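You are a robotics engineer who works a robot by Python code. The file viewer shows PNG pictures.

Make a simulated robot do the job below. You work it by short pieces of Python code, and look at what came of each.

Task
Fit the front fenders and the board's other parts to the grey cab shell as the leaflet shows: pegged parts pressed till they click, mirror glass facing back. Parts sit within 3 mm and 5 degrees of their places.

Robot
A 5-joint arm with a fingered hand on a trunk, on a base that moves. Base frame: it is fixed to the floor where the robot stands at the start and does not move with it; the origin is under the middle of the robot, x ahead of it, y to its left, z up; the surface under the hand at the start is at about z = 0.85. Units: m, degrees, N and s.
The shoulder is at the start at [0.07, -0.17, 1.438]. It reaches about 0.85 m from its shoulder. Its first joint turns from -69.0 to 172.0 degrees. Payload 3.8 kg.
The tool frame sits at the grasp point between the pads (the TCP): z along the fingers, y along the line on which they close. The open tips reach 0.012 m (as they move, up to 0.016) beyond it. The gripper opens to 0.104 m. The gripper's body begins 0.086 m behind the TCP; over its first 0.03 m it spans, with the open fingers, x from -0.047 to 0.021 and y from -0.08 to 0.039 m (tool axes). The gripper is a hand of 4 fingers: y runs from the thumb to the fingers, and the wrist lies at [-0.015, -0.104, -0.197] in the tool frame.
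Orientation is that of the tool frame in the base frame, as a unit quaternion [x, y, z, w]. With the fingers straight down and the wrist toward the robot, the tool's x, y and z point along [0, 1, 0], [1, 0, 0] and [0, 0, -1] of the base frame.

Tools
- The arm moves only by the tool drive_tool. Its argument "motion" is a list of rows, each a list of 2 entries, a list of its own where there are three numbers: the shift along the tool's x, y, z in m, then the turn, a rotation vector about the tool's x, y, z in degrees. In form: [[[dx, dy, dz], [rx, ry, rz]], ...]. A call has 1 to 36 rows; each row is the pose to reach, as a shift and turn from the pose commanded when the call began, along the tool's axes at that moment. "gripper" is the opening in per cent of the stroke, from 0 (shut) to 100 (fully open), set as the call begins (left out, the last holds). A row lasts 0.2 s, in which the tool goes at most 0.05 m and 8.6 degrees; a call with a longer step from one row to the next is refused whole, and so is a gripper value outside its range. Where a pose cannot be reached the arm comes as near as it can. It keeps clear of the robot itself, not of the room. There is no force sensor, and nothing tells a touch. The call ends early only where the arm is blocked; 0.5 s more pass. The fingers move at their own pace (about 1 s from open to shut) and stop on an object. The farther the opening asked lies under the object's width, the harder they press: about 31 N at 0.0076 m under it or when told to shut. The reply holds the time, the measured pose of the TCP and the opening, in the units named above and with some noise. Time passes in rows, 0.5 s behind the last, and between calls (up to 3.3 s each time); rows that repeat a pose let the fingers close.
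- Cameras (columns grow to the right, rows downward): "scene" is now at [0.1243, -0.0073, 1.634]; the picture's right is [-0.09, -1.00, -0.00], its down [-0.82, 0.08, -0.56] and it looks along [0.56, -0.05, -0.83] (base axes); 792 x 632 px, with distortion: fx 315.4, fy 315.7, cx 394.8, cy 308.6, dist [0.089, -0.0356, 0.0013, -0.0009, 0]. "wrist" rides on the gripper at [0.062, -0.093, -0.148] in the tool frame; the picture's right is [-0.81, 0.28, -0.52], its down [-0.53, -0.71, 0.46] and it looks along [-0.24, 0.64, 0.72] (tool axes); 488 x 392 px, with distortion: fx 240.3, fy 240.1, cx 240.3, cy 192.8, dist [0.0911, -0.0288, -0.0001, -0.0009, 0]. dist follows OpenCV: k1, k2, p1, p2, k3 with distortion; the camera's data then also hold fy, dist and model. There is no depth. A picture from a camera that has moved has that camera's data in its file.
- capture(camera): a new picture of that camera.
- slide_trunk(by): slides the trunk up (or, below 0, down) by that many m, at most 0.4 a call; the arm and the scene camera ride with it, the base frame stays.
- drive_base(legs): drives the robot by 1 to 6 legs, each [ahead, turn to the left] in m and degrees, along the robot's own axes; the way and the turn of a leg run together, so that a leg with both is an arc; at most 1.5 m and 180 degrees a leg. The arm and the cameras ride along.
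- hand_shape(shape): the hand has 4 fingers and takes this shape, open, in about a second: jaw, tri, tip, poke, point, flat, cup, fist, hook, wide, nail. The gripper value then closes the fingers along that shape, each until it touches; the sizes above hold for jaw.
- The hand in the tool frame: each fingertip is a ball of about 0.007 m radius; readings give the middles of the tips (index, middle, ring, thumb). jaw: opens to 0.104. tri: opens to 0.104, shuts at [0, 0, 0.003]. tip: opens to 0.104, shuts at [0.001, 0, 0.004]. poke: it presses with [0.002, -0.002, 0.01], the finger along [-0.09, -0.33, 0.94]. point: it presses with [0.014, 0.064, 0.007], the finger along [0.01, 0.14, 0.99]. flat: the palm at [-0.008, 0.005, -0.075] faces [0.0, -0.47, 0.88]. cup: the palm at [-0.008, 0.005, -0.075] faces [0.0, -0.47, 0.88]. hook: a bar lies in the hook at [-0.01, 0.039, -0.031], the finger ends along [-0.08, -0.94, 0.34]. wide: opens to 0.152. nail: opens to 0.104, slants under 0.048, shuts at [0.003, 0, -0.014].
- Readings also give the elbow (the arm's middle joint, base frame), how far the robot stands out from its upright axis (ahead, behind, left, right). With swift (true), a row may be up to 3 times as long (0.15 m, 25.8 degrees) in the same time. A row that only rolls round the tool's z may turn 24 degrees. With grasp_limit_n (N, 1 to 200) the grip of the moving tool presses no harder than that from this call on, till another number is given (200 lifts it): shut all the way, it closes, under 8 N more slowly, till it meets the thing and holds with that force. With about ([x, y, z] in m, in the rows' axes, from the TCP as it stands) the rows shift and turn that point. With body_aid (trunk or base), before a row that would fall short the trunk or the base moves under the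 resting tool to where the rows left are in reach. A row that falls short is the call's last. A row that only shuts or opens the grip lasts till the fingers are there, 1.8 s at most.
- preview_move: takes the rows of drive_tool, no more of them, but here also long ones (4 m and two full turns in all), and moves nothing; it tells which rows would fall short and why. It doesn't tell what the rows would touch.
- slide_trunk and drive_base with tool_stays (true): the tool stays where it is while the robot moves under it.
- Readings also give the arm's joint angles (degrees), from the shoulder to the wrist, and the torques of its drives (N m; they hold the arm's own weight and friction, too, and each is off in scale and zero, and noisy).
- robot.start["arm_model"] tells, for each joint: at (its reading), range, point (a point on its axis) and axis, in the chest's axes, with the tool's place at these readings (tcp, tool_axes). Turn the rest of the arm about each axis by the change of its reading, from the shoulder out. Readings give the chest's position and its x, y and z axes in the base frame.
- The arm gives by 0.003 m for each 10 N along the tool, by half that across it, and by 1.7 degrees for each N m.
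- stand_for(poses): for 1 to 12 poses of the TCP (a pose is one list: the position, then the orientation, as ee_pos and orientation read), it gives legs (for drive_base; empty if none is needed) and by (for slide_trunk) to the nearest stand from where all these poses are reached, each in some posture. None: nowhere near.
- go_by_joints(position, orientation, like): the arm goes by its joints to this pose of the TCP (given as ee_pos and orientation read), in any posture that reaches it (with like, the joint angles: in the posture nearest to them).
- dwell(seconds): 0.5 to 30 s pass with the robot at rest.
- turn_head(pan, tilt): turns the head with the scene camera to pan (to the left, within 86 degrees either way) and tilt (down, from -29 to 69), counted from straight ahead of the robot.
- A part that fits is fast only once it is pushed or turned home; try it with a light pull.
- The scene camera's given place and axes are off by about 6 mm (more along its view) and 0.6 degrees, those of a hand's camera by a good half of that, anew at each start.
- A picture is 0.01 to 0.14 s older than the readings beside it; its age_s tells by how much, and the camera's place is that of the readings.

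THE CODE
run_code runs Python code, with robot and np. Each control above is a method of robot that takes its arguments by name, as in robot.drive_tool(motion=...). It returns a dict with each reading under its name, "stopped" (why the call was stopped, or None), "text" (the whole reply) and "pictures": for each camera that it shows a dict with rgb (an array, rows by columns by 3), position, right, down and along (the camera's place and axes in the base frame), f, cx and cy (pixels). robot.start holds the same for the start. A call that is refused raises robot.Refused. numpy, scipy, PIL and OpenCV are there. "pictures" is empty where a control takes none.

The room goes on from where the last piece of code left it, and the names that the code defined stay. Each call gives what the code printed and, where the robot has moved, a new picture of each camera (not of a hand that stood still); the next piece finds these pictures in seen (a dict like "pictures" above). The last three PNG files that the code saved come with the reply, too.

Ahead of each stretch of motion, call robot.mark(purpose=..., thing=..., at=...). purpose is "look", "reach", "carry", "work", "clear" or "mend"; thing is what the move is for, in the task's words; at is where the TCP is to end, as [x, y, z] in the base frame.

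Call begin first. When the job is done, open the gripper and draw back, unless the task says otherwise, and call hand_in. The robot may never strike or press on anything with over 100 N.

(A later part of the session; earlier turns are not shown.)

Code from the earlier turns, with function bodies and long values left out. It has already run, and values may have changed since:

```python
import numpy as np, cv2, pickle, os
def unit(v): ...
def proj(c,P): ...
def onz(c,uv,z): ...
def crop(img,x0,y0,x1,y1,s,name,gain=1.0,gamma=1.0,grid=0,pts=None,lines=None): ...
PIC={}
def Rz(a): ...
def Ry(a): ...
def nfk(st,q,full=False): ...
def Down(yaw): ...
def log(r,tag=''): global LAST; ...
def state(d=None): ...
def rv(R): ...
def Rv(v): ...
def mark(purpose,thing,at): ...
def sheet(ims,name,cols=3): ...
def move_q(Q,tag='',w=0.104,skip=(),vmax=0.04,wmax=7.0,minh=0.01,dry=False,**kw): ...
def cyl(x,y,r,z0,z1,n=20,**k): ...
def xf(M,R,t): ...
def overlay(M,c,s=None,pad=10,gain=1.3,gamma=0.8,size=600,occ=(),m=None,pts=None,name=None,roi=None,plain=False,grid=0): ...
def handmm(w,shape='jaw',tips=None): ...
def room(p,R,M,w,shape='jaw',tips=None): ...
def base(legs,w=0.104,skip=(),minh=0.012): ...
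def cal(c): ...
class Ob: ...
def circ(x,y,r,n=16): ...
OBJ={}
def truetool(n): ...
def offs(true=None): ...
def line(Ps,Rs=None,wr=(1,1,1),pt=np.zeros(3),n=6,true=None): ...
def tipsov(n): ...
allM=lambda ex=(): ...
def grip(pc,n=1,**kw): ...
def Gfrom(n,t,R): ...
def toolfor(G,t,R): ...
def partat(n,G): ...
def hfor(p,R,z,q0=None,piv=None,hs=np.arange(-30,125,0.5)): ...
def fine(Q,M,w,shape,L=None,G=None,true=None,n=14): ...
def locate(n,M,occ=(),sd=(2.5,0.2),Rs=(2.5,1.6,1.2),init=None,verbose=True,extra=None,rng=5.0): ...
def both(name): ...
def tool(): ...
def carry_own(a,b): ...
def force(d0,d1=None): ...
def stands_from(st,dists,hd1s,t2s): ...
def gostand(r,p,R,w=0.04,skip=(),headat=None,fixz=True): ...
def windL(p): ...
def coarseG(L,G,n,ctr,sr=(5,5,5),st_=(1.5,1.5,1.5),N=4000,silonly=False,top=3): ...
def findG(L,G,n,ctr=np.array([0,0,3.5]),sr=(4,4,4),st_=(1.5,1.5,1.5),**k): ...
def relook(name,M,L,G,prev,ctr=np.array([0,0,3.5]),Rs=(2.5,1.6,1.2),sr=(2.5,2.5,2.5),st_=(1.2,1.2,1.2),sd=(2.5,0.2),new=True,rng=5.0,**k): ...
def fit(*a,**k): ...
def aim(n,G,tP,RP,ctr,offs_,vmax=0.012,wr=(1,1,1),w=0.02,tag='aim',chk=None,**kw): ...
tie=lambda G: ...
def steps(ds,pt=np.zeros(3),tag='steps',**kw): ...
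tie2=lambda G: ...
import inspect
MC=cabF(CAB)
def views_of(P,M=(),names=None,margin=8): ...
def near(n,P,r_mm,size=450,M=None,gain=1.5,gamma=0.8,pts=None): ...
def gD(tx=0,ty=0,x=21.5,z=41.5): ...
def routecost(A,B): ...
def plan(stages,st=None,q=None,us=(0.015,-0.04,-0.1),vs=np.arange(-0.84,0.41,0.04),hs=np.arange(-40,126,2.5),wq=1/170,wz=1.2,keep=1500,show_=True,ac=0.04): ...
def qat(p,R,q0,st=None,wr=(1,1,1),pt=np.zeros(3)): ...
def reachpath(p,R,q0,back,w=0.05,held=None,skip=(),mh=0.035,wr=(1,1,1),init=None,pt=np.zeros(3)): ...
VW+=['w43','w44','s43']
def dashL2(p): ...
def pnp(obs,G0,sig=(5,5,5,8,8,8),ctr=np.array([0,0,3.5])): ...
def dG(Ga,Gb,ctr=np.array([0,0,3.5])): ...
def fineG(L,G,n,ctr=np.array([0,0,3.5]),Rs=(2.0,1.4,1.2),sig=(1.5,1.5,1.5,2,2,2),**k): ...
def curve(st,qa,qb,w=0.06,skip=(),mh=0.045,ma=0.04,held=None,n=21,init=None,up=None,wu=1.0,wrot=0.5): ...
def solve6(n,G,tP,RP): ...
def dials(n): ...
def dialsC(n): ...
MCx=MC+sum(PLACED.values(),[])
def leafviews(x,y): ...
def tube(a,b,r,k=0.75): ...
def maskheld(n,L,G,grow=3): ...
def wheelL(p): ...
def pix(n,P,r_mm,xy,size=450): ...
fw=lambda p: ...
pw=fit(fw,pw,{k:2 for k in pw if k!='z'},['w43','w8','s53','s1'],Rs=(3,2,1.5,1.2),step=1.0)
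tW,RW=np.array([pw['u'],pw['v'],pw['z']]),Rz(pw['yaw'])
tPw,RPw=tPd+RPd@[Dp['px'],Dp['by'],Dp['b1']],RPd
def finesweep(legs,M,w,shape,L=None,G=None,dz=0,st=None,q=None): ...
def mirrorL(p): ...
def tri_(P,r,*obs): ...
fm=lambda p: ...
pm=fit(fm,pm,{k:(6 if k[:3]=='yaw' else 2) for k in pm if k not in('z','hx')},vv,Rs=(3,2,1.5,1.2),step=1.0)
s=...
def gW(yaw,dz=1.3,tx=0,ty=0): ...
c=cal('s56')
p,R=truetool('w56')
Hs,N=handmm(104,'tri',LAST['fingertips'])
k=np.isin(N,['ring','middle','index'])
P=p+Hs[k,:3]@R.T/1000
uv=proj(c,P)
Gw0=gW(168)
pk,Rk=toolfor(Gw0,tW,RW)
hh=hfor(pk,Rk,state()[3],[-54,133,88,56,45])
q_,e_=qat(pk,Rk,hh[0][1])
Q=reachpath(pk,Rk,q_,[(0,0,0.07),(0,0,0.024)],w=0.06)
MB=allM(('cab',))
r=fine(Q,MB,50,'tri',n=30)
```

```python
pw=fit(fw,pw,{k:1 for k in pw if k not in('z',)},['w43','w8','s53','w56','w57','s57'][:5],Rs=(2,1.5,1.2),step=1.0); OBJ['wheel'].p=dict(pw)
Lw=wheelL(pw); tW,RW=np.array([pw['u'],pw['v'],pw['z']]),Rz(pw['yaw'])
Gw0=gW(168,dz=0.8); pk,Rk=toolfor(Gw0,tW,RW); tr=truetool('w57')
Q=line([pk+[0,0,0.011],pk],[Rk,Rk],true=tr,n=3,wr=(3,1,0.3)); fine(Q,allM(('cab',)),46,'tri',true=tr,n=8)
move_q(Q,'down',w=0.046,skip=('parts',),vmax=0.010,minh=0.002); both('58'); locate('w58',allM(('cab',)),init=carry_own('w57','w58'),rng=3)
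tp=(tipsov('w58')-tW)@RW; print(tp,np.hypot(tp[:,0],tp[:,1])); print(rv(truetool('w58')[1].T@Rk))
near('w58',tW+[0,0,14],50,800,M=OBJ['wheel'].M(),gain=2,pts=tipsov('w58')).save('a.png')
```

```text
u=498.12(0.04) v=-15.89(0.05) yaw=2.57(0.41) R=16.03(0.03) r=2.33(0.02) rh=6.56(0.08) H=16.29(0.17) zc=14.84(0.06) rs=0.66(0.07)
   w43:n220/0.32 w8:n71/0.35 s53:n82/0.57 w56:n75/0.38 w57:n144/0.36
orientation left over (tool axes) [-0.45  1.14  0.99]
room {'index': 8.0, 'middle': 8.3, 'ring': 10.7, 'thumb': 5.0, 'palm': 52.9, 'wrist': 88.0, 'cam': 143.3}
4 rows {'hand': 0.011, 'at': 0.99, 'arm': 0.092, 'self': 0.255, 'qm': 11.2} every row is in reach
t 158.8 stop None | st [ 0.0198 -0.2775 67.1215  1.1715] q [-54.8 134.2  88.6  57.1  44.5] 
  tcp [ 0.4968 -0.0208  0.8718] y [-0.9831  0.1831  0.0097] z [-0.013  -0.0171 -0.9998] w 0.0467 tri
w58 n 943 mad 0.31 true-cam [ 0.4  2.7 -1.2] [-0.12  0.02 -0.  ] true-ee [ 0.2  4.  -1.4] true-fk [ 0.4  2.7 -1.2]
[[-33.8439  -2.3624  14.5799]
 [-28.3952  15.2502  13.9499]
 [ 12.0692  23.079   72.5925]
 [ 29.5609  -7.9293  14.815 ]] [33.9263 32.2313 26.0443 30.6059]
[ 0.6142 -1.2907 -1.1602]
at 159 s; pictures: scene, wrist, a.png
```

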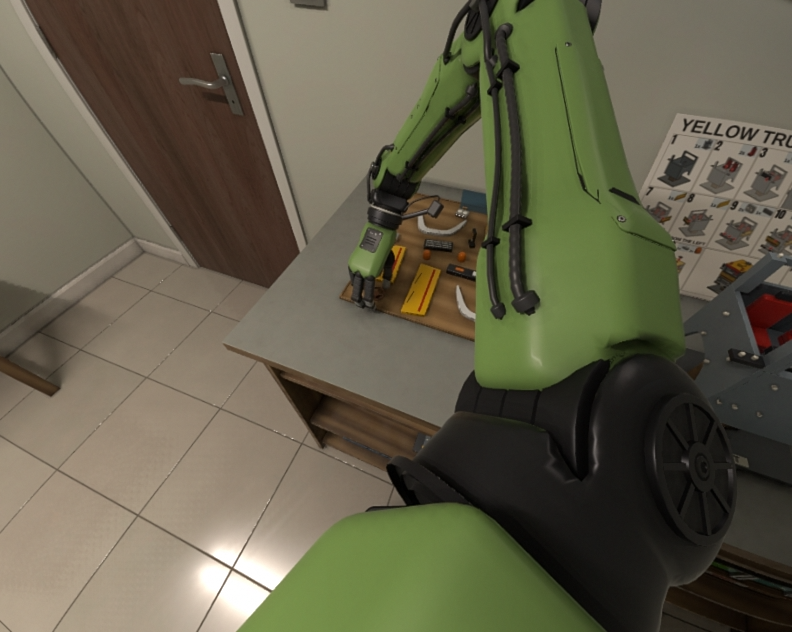

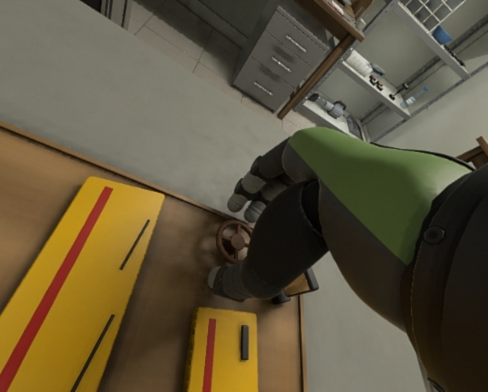

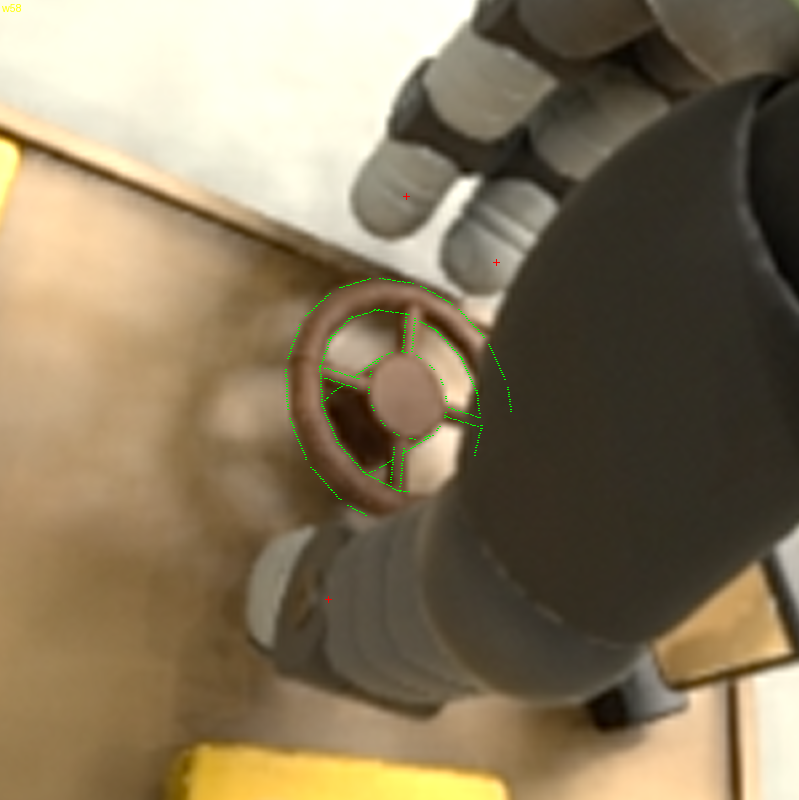

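```python
grip(0,grasp_limit_n=15); Gw=Gfrom('w58',tW,RW)
mark('carry','steering wheel',toolfor(Gw,tPw,RPw@Rz(-90))[0])
steps([(0,0,5),(0,0,14),(0,0,28),(0,0,45),(0,0,58)]); both('59'); print(LAST['fingertips'])
Gw1=findG(Lw,Gw,'w59',sr=(3,3,4),st_=(1.5,1.5,1)); tp=np.array(LAST['fingertips'])*1000; tp=(tp-Gw1[0])@Gw1[1]; print(tp,np.hypot(tp[:,0],tp[:,1]))
t,R=partat('w59',Gw1); near('w59',t+[0,0,12],35,800,M=xf(Lw,R,t),gain=2,pts=tipsov('w59')).save('a.png')
```

```text
grip None 0.0262 [[0.0089, 0.0169, 0.0041], [-0.009, 0.0203, 0.004], [-0.0246, -0.0067, -0.0575], [0.0008, -0.0219, 0.0032]]
steps asked [ 0  0 58] went [ 0.3  0.8 57.5] w 0.0 None
[[0.0095, 0.0033, 0.0041], [-0.0089, 0.004, 0.0039], [-0.0248, -0.0079, -0.0558], [0.0003, -0.0068, 0.0034]]
tx=0.27(0.65) ty=-0.18(1.03) tz=0.46(1.64) rx=1.39(2.13) ry=0.12(2.84) rz=-0.52(2.86)
   w59:n17/0.84
   change in hand: at ctr [-0.   0.4 -0.3] deg [ 2.9  2.4 -5.3]
[[-7.0548 -9.0257 13.7602]
 [-1.8603  8.6326 14.2999]
 [17.6049 17.8724 73.412 ]
 [ 5.4672 -3.5223 13.9914]] [11.4557  8.8308 25.0869  6.5036]
at 162 s; pictures: scene, wrist, a.png
```

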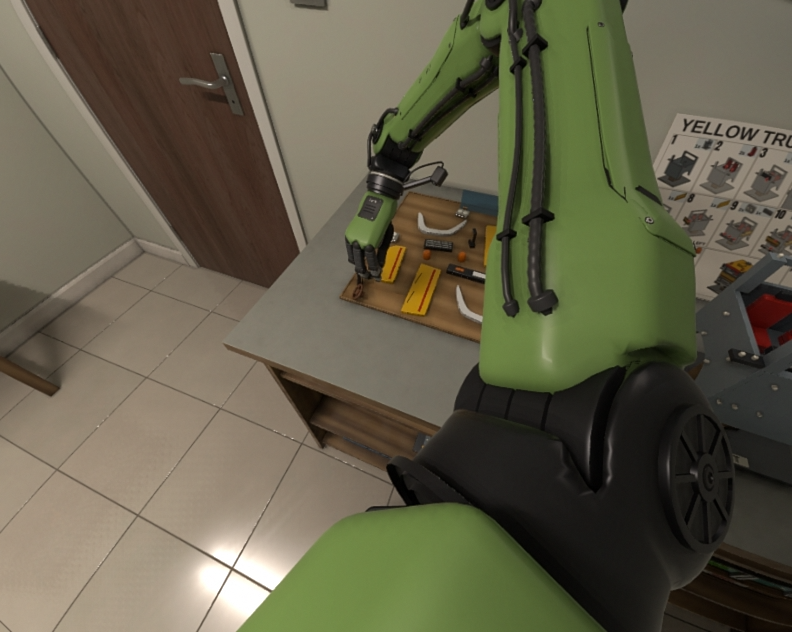

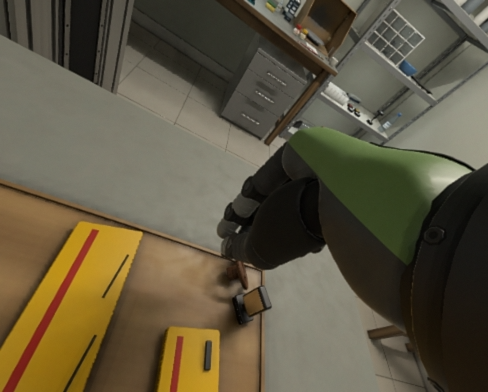

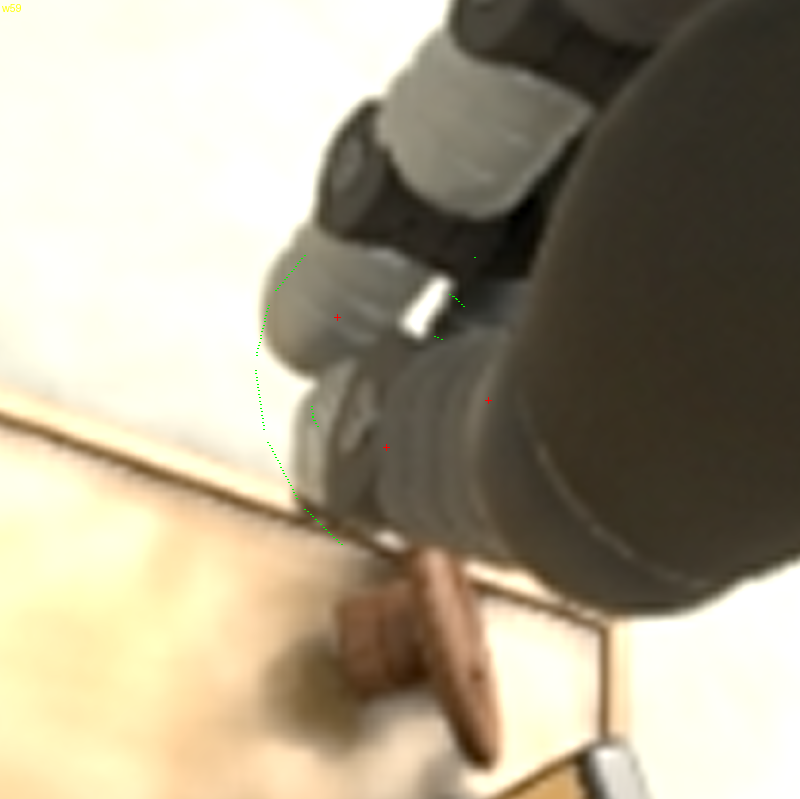

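```python
mark('mend','steering wheel',tool()[0])
locate('w59',allM(('cab','wheel')),init=carry_own('w58','w59'))
log(robot.hand_shape(shape='tip'),'shape'); both('60'); locate('w60',allM(('cab','wheel')),init=carry_own('w59','w60'),rng=2)
for n in ('s59','s60'): locate(n,allM(('cab','wheel'))+MCx,sd=(1.5,0.2),rng=0,verbose=False)
Pq=np.array([495,5,865.])
sheet([near(n,Pq,45,650,gain=2) for n in ('w60','s60')]+[near(n,Pq,45,650,gain=2,M=allM(('cab','wheel'))) for n in ('w60','s60')],'a.png',2)
```

```text
w59 n 889 mad 0.26 true-cam [ 0.4  3.2 -0.7] [-0.14 -0.04 -0.  ] true-ee [-0.9  3.5 -1.4] true-fk [ 0.4  3.2 -0.7]
w60 n 772 mad 0.23 true-cam [ 0.4  2.9 -1.3] [ 0.    0.03 -0.01] true-ee [ 0.3  3.1 -1.3] true-fk [ 0.4  2.9 -1.3]
at 164 s; pictures: scene, wrist, a.png
```

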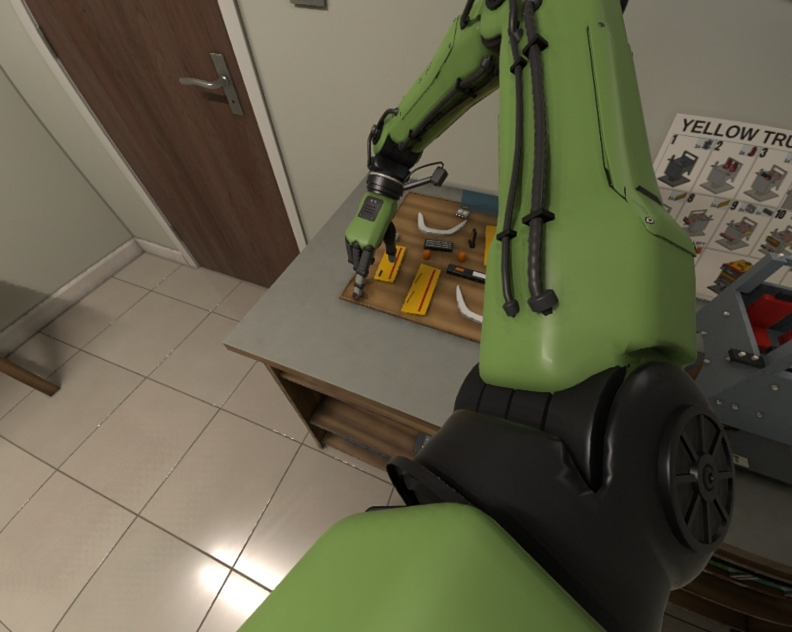

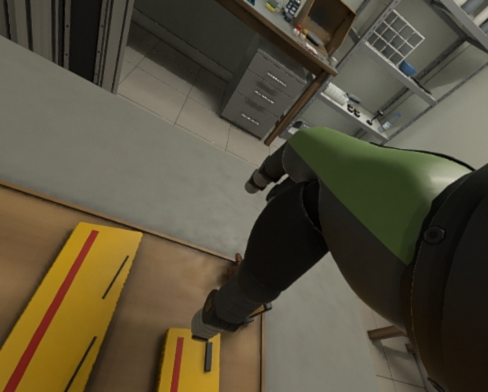

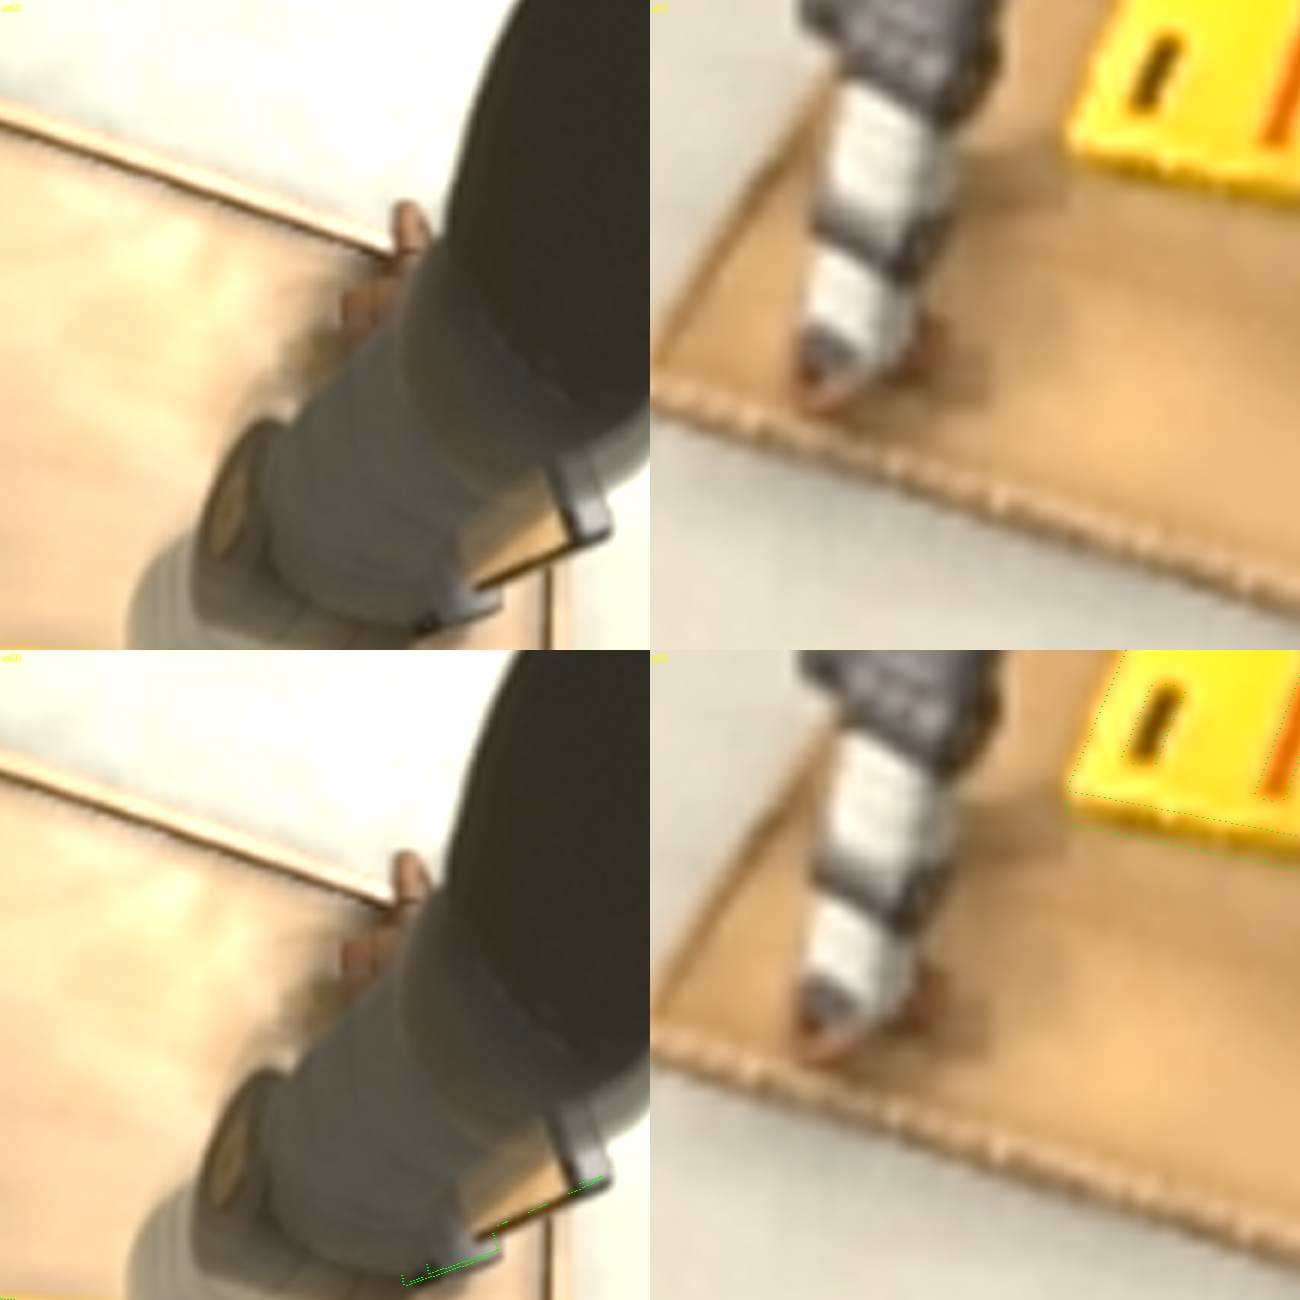

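```python
def tipped(p):
    R=Rz(p['az'])@Ry(p['tilt'])@Rz(p['spin']); c=np.array([p['u'],p['v'],852.2+pw['rh']*np.sin(np.radians(p['tilt']))+pw['zc']*np.cos(np.radians(p['tilt']))+p['dz']]); return c-R@[0,0,pw['zc']],R
def ftip(p): t,R=tipped(p); return xf(Lw,R,t)
e1=onz(cal('w59'),pix('w59',t+[0,0,12],35,(485,752),800),0.8668)[0]*1000; e2=onz(cal('w60'),pix('w60',Pq,45,(408,212),650),0.8668)[0]*1000; print(e1,e2,np.linalg.norm(e1-e2))
cc=(e1+e2)/2; az=np.degrees(np.arctan2(*(e1-e2)[[1,0]]))+90
pt0=dict(u=cc[0],v=cc[1],az=az,tilt=49.8,spin=0,dz=0)
sheet([near(n,Pq,32,450,gain=2) for n in ('w59','w60','s59')]+[near(n,Pq,32,450,gain=2,M=ftip(pt0)+OBJ['mirrors'].M()) for n in ('w59','w60','s59')],'a.png',3); print(pt0)
```

```text
[502.1206  25.2405 866.8   ] [472.3434  17.1303 866.8   ] 30.861831547859655
{'u': np.float64(487.23198486436195), 'v': np.float64(21.18539627027757), 'az': np.float64(105.23565133025264), 'tilt': 49.8, 'spin': 0, 'dz': 0}
at 164 s; pictures: a.png
```

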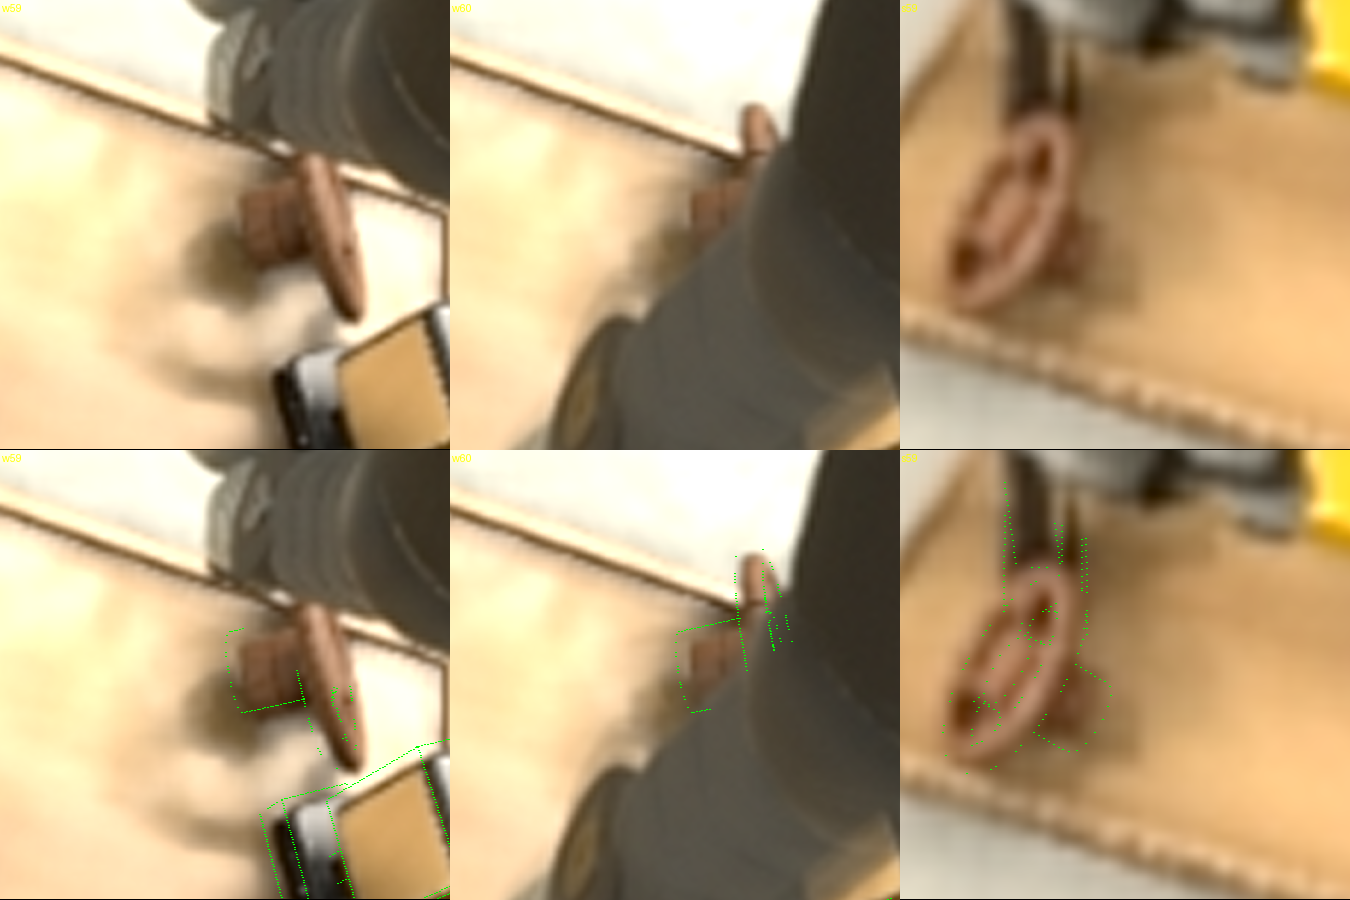

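```python
def wheelR(p):  # origin at the ring's centre
    P=np.c_[circ(0,0,p['R'],16),np.zeros(16)]
    return [cyl(0,0,p['rh'],-p['hl'],p['ht'],n=16,rho=0.2)]+[tube(P[i],P[(i+1)%16],p['r']) for i in range(16)]
def ft2(p): return xf(wheelR(p),Rz(p['az'])@Ry(p['tilt']),np.array([p['u'],p['v'],p['z']]))
c=PIC['w59']; m=np.zeros((392,488),np.uint8); poly=[pix('w59',t+[0,0,12],35,q,800) for q in ((0,0),(800,0),(800,600),(600,625),(480,570),(400,555),(290,520),(0,520))]; cv2.fillPoly(m,[np.round(poly).astype(np.int32)],1); c['mask']=c['mask']&False|(m>0)
c=PIC['s59']; c['mask']=c['mask']&False
p2=dict(u=487.2,v=21.2,z=866,az=105,tilt=52,R=16,r=2.3,rh=6.5,hl=12.8,ht=1.4)
p2=fit(ft2,p2,dict(u=3,v=3,z=3,az=8,tilt=8,R=0.2,r=0.2,rh=0.3,hl=2,ht=0.5),['w59','w60','s59'],Rs=(2.5,1.8,1.3,1.2),step=0.8)
tl=np.radians(p2['tilt']); print('ring low',p2['z']-p2['R']*np.sin(tl)-p2['r'],'hub low',p2['z']-p2['hl']*np.cos(tl)-p2['rh']*np.sin(tl))
pm2=fit(fm,pm,dict(u1=3,v1=3,yaw1=8),['w59','w60'],Rs=(3,2,1.3),step=1.0)
sheet([near(n,Pq+[0,10,0],36,600,gain=2,M=ft2(p2)+fm(pm2)) for n in ('w59','w60','s59')],'a.png',3)
```

```text
u=488.52(0.22) v=22.37(0.23) z=865.72(0.39) az=109.38(0.74) tilt=54.48(0.50) R=16.06(0.19) r=2.28(0.10) rh=6.90(0.13) hl=13.20(0.24) ht=2.01(0.20)
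   w59:n77/0.43 w60:n36/0.52 s59:n54/0.39
ring low 850.3686106883238 hub low 852.427831915603
u1=518.41(0.06) v1=32.36(0.07) yaw1=-64.94(0.55)
   w59:n201/0.48 w60:n68/0.47
at 164 s; pictures: a.png
```

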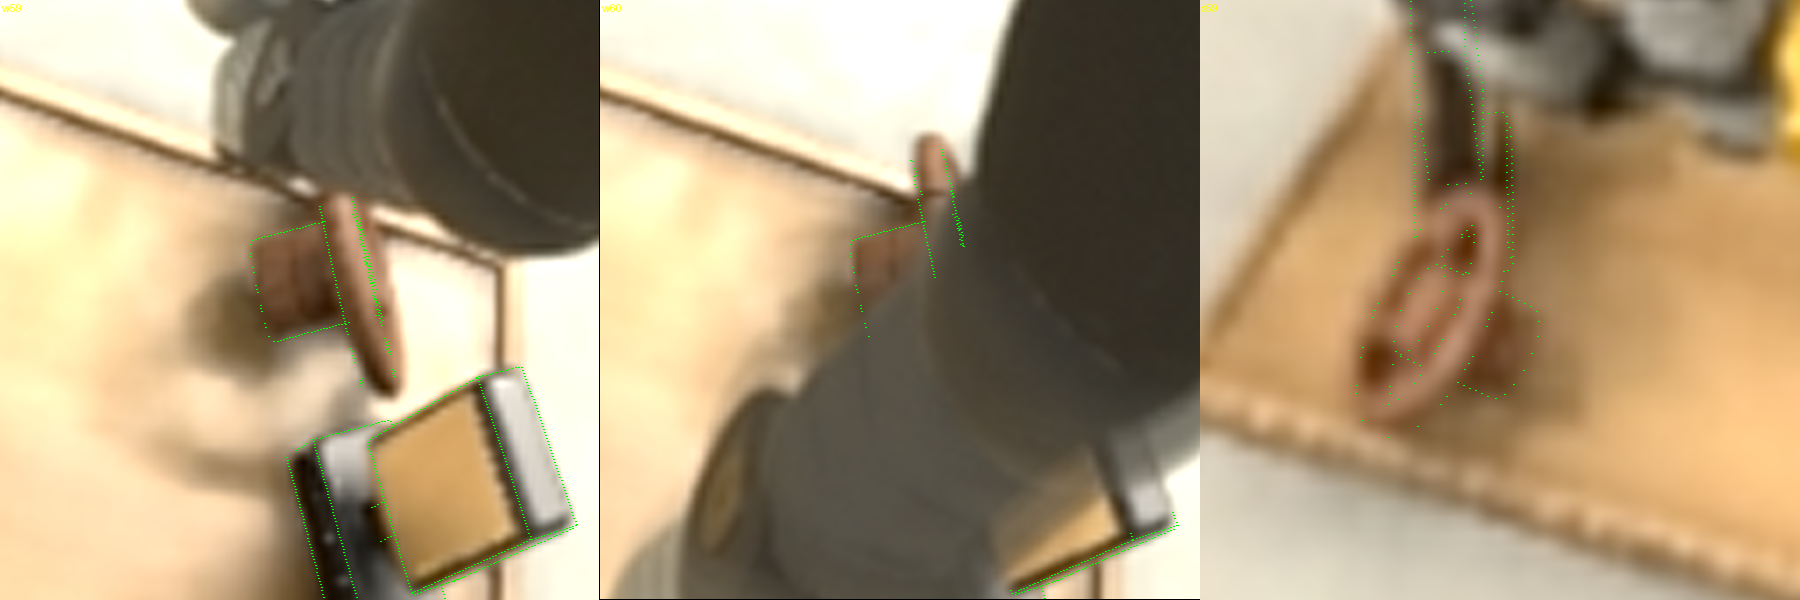

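```python
def tipcam(n):
    c=cal(n); p,R=truetool('w'+n[1:]); return c,p*1000,R
def ballpts(C,P,r,n=72):
    d=unit(P-C); a=unit(np.cross(d,[0.3,0.2,0.9])); b=np.cross(d,a); t=np.arange(n)*2*np.pi/n; N=np.cos(t)[:,None]*a+np.sin(t)[:,None]*b; return P+r*N,N
ims=[]
for n,i in [('w42',0),('w44',0),('w55',0),('w60',0),('w56',0),('w56',1),('w57',0),('w57',1),('w42',3),('w44',3),('w55',3),('w60',3)]:
    c,p,R=tipcam(n); P=p+R@np.array(PIC[n]['read']['fingertips'][i])*1000; B,_=ballpts(c['position']*1000,P,7,36)
    ims.append(near(n,P,16,340,gain=1.8,pts=np.r_[B,P[None]]))
sheet(ims,'a.png',4)
```

```text
at 164 s; pictures: a.png
```

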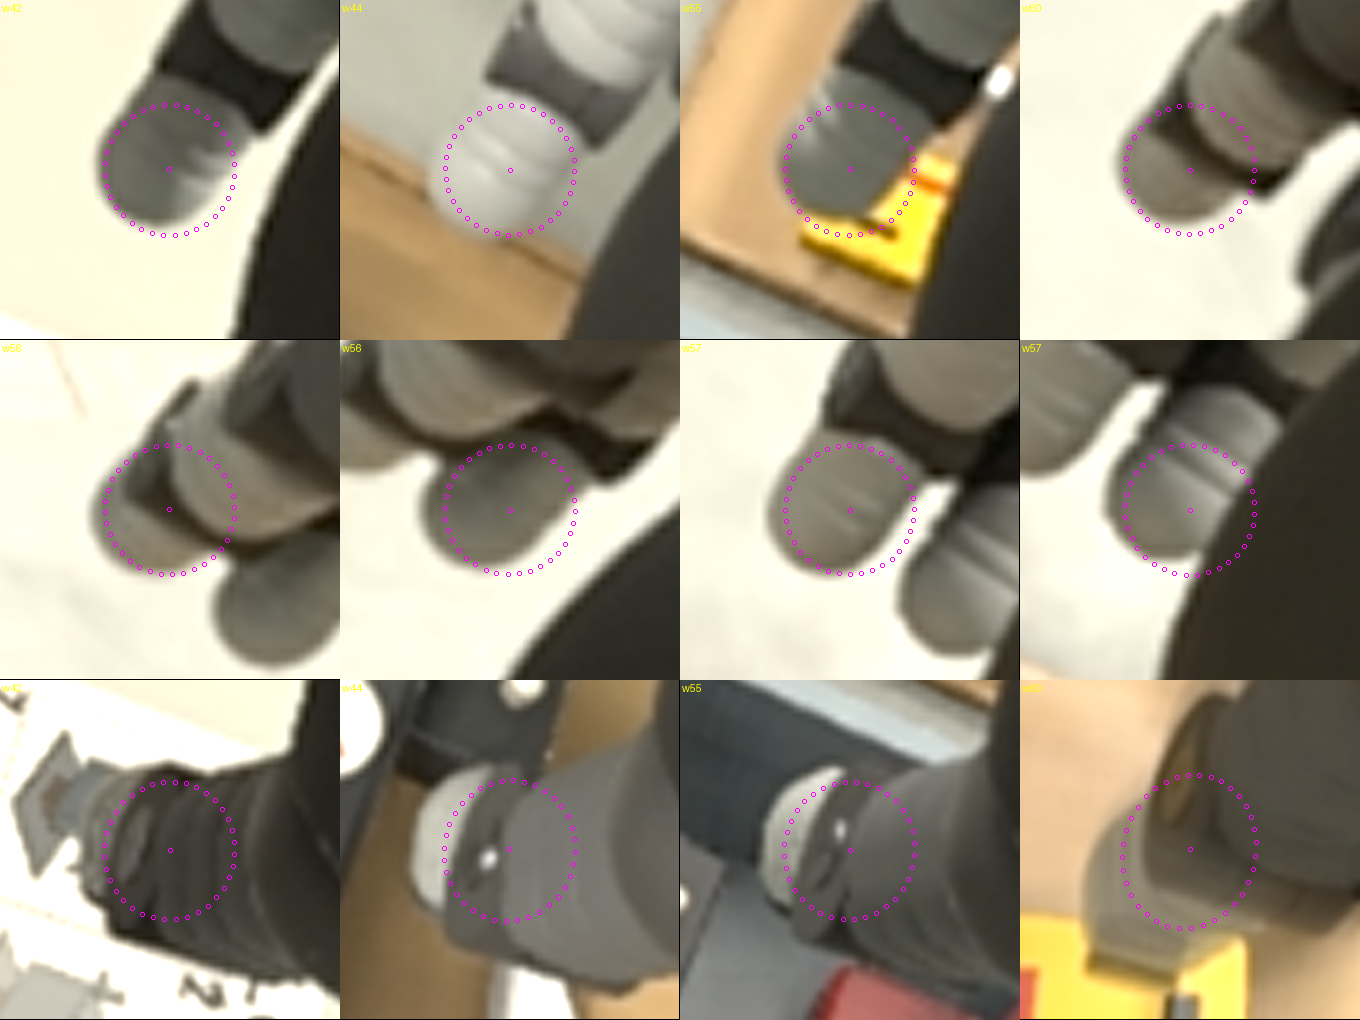

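```python
TIPOFF=np.array([1.7,0.1,0.5])
for n in ('s55','s57','s58','s44'): locate(n,allM(('cab','wheel'))+(MCx if n!='s44' else MC),sd=(1.5,0.2),rng=0,verbose=False)
ims=[]
for n,i in [('s60',0),('s60',3),('s56',0),('s56',3),('s57',0),('s57',3),('s58',0),('s58',1),('s55',0),('s55',3),('s44',0),('s44',3)]:
    c,p,R=tipcam(n); P=p+R@(np.array(PIC[n]['read']['fingertips'][i])*1000+TIPOFF); B,_=ballpts(c['position']*1000,P,7,24); los=R@unit(np.array([-62,93,148.]))
    ims.append(near(n,P,18,340,gain=1.8,pts=np.r_[B,P[None],(P+3*los)[None]]))
sheet(ims,'a.png',4)
def ft3(p):
    th=brentq(lambda a:-(p['R']-p['rh'])*np.sin(a)+p['hl']*np.cos(a)-p['r'],0.2,1.5); ft3.th=np.degrees(th)
    ft3.z=p['zb']+p['rh']*np.sin(th)+p['hl']*np.cos(th); return ft2({**p,'tilt':ft3.th,'z':ft3.z})
from scipy.optimize import brentq
p3=dict(u=488,v=21.5,zb=852.5,az=107,R=16.03,r=2.3,rh=6.6,hl=14,ht=1.4)
p3=fit(ft3,p3,dict(u=3,v=3,zb=0.7,az=8,rh=0.2,hl=2,ht=0.5),['w59','w60','s59'],Rs=(2.5,1.8,1.3,1.2),step=0.8); ft3(p3); print(ft3.th,ft3.z)
sheet([near(n,Pq+[0,10,0],30,500,gain=2,M=ft3(p3)+fm(pm2)) for n in ('w59','w60','s59')],'b.png',3)
```

```text
u=488.80(0.21) v=22.50(0.20) zb=852.78(0.34) az=106.28(0.79) rh=6.79(0.12) hl=13.36(0.19) ht=1.06(0.20)
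   w59:n80/0.60 w60:n31/0.53 s59:n54/0.51
47.18526885252844 866.8415105255444
at 164 s; pictures: a.png, b.png
```

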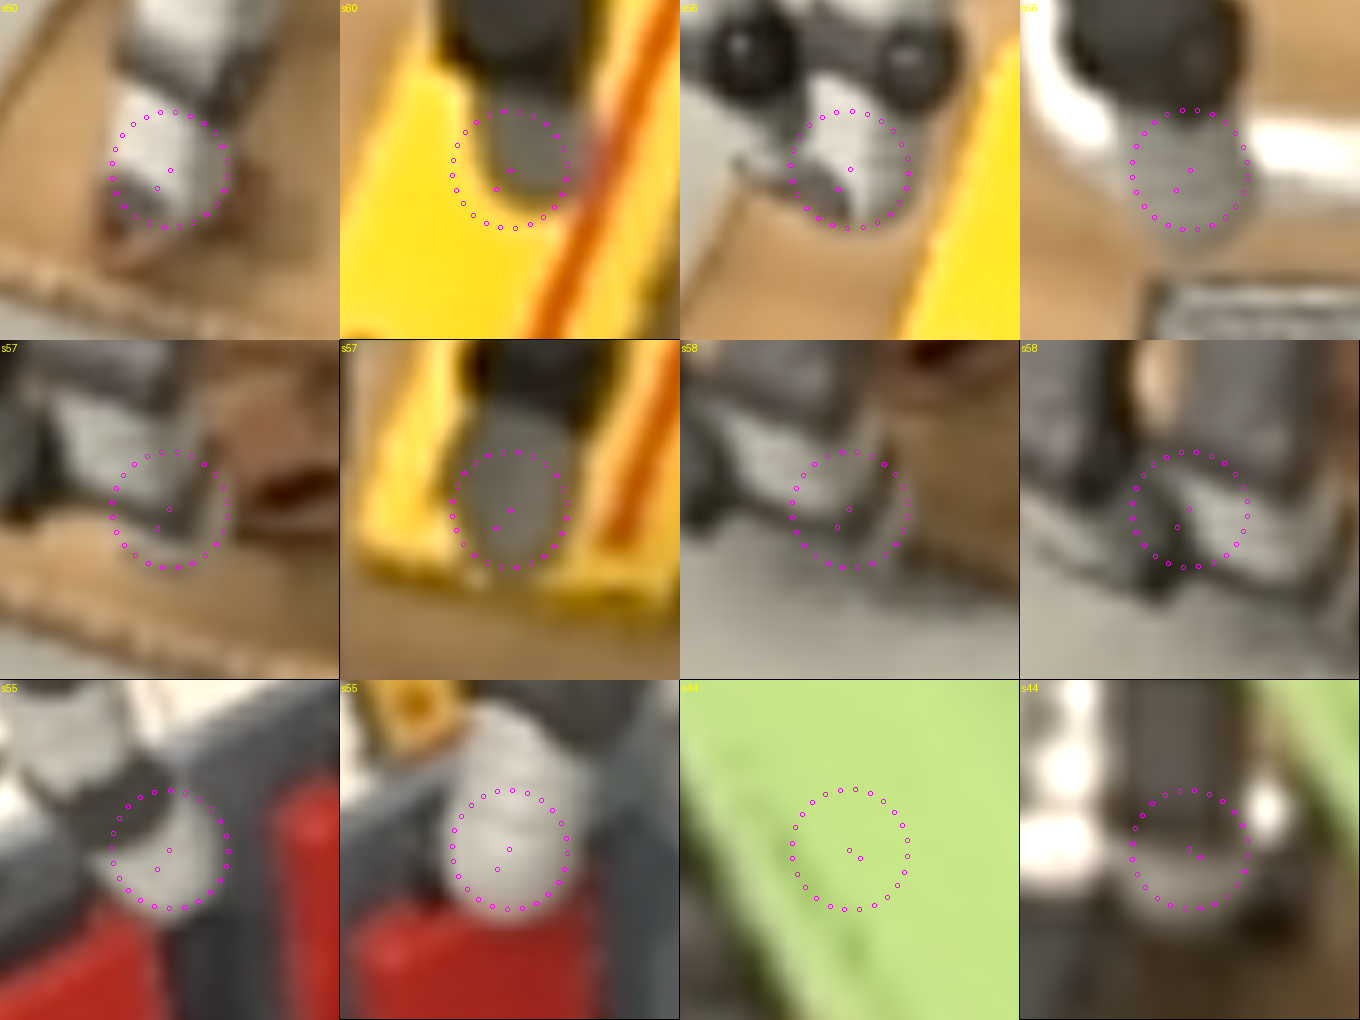

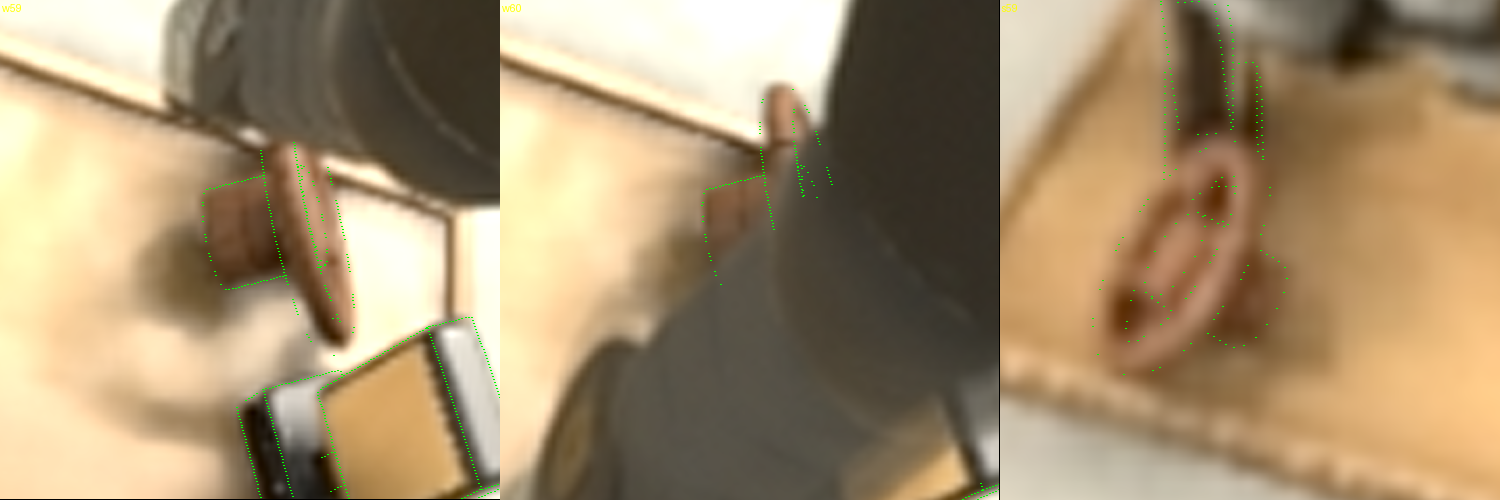

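```python
s=open('/workdir/lib28.py').read().replace("return np.array(L),np.array(N)","L=np.array(L); L[:,:3]+=TIPOFF; return L,np.array(N)"); open('/workdir/lib28.py','w').write(s); exec(s)
def tipsov(n): p,R=truetool('w'+n[1:]); return np.array([p*1000+R@(np.array(f)*1000+TIPOFF) for f in PIC[n]['read']['fingertips']])
pm=pm2; OBJ['mirrors'].p=dict(pm); OBJ['mirrors'].skip=set(VW)
ea=Rz(p3['az'])[:,0]; piv=np.array([p3['u'],p3['v'],852.8])-5.2*ea
ti=np.array([0.5,59.3,3.5])+TIPOFF; print(LAST['fingertips'])
tr=truetool('w60'); Rg=Down(168); P0=piv+8.5*ea+[0,0,28]
Q=line([(P0+[0,0,25]+3*ea-Rg@ti)/1000,(P0-Rg@ti)/1000],[Rg,Rg],true=tr,pt=ti/1000,n=3)
r=fine(Q,allM(('cab','wheel')),104,'tip',true=tr,n=12); fine(Q,ft3(p3),104,'tip',true=tr,n=12)
st,q0,dp,dR=offs(tr); print(nfk(st,Q[-1])[0],Q[-1])
```

```text
[[0.0008, 0.0577, 0.0034], [-0.01, -0.0057, -0.0438], [-0.0253, -0.0068, -0.0552], [0.0002, -0.0549, 0.0026]]
orientation left over (tool axes) [ 5.98 -1.24  1.09]
room {'index': 11.5, 'middle': 11.8, 'ring': 18.2, 'thumb': 26.2, 'palm': 63.6, 'wrist': 117.1, 'cam': 168.3}
room {'index': 3.9, 'middle': 30.6, 'ring': 44.5, 'thumb': 72.9, 'palm': 78.2, 'wrist': 142.5, 'cam': 190.5}
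[0.5451 0.0114 0.8923] [-54.6868 137.135   80.3791  58.3814  47.0635]
at 164 s; pictures: none, as the robot has not moved
```

```python
mark('mend','steering wheel',nfk(st,Q[-1])[0])
move_q(Q,'behind rim',w=0.104,skip=('parts',),vmax=0.02,minh=0.005); both('61'); locate('w61',allM(('cab','wheel')),init=carry_own('w60','w61'),rng=3)
tp=tipsov('w61')[0]; print(tp,(tp-piv)@Rz(p3['az']))
locate('s61',allM(('cab','wheel'))+MCx,sd=(1.5,0.2),rng=0,verbose=False)
sheet([near(n,Pq+[0,10,0],36,600,gain=2,M=ft3(p3)+fm(pm2),pts=tp) for n in ('w61','s61')],'a.png',3)
```

```text
6 rows {'hand': 0.026, 'at': 0.99, 'arm': 0.124, 'self': 0.25, 'qm': 9.9} every row is in reach
t 165.3 stop None | st [ 0.0198 -0.2774 67.1215  1.1715] q [-54.7 136.9  80.4  58.3  47.1] 
  tcp [0.5465 0.0103 0.8915] y [-0.9679  0.23   -0.1012] z [ 0.1038 -0.0008 -0.9946] w 0.0916 tip
w61 n 1282 mad 0.28 true-cam [ 0.4  2.8 -0.6] [-0.02  0.06  0.07] true-ee [-0.5  3.  -0.6] true-fk [ 0.4  2.8 -0.6]
[489.4217  24.9267 882.976 ] [ 7.3541 -1.2785 30.176 ]
at 166 s; pictures: scene, wrist, a.png
```

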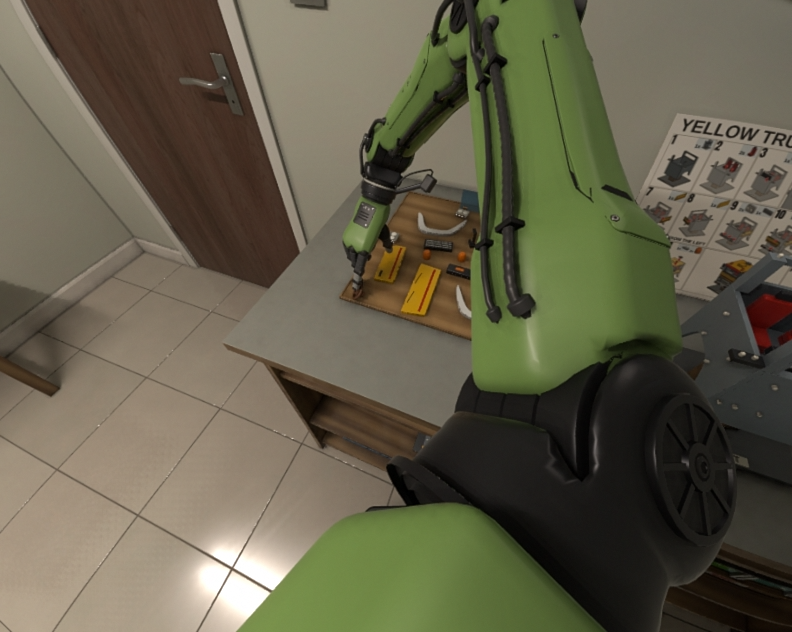

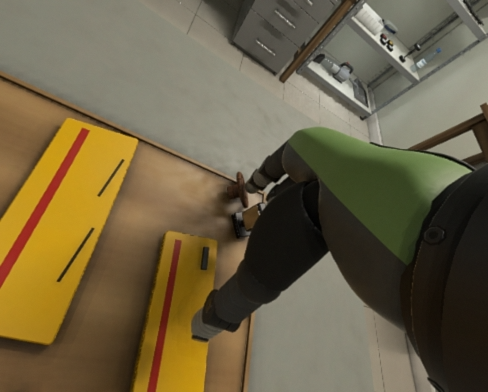

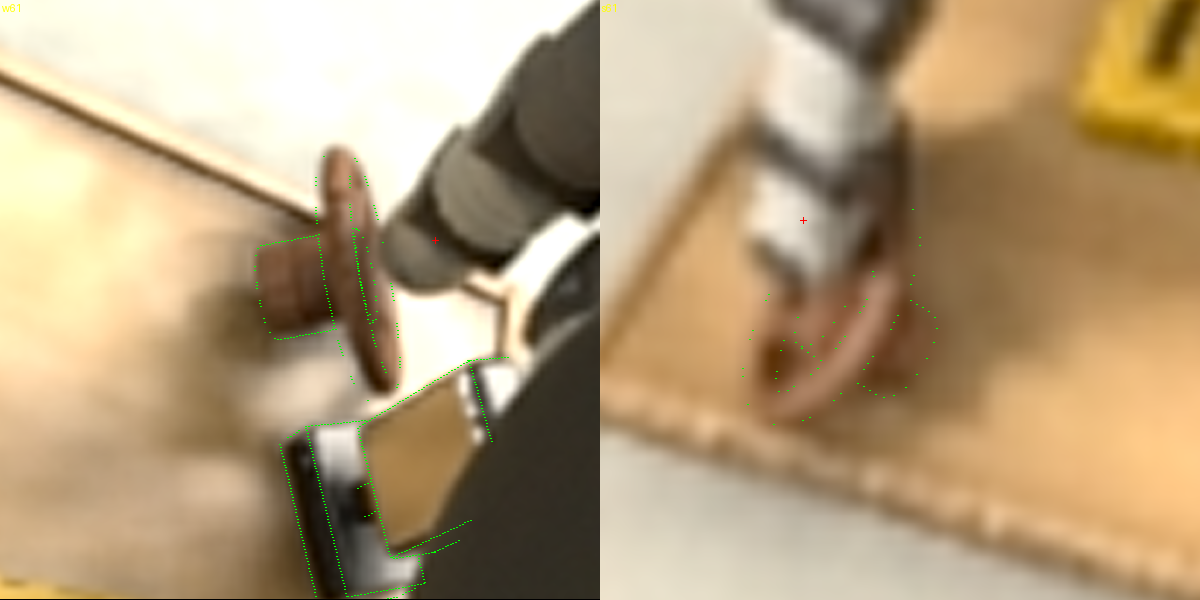

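```python
cur=(tp-piv)@Rz(p3['az']); ds=[Rz(p3['az'])@(np.array(x)-cur) for x in ((3,0,28),(-4,0,27),(-9.5,0,26))]
steps(ds,pt=ti/1000,tag='right it'); both('62'); locate('w62',allM(('cab','wheel')),init=carry_own('w61','w62'),rng=3); tp=tipsov('w62')[0]; print((tp-piv)@Rz(p3['az']))
locate('s62',allM(('cab','wheel'))+MCx,sd=(1.5,0.2),rng=0,verbose=False)
sheet([near(n,Pq+[0,5,0],40,650,gain=2) for n in ('w62','s62')],'a.png',3)
```

```text
right it asked [  3.5 -16.5  -4.2] went [  2.9 -15.9  -3.9] w 0.0916 None
w62 n 1187 mad 0.23 true-cam [ 0.7  2.9 -1.2] [-0.25  0.05  0.03] true-ee [-0.4  3.2 -1.5] true-fk [ 0.7  2.9 -1.2]
[-8.7255 -0.0672 25.4416]
at 170 s; pictures: scene, wrist, a.png
```

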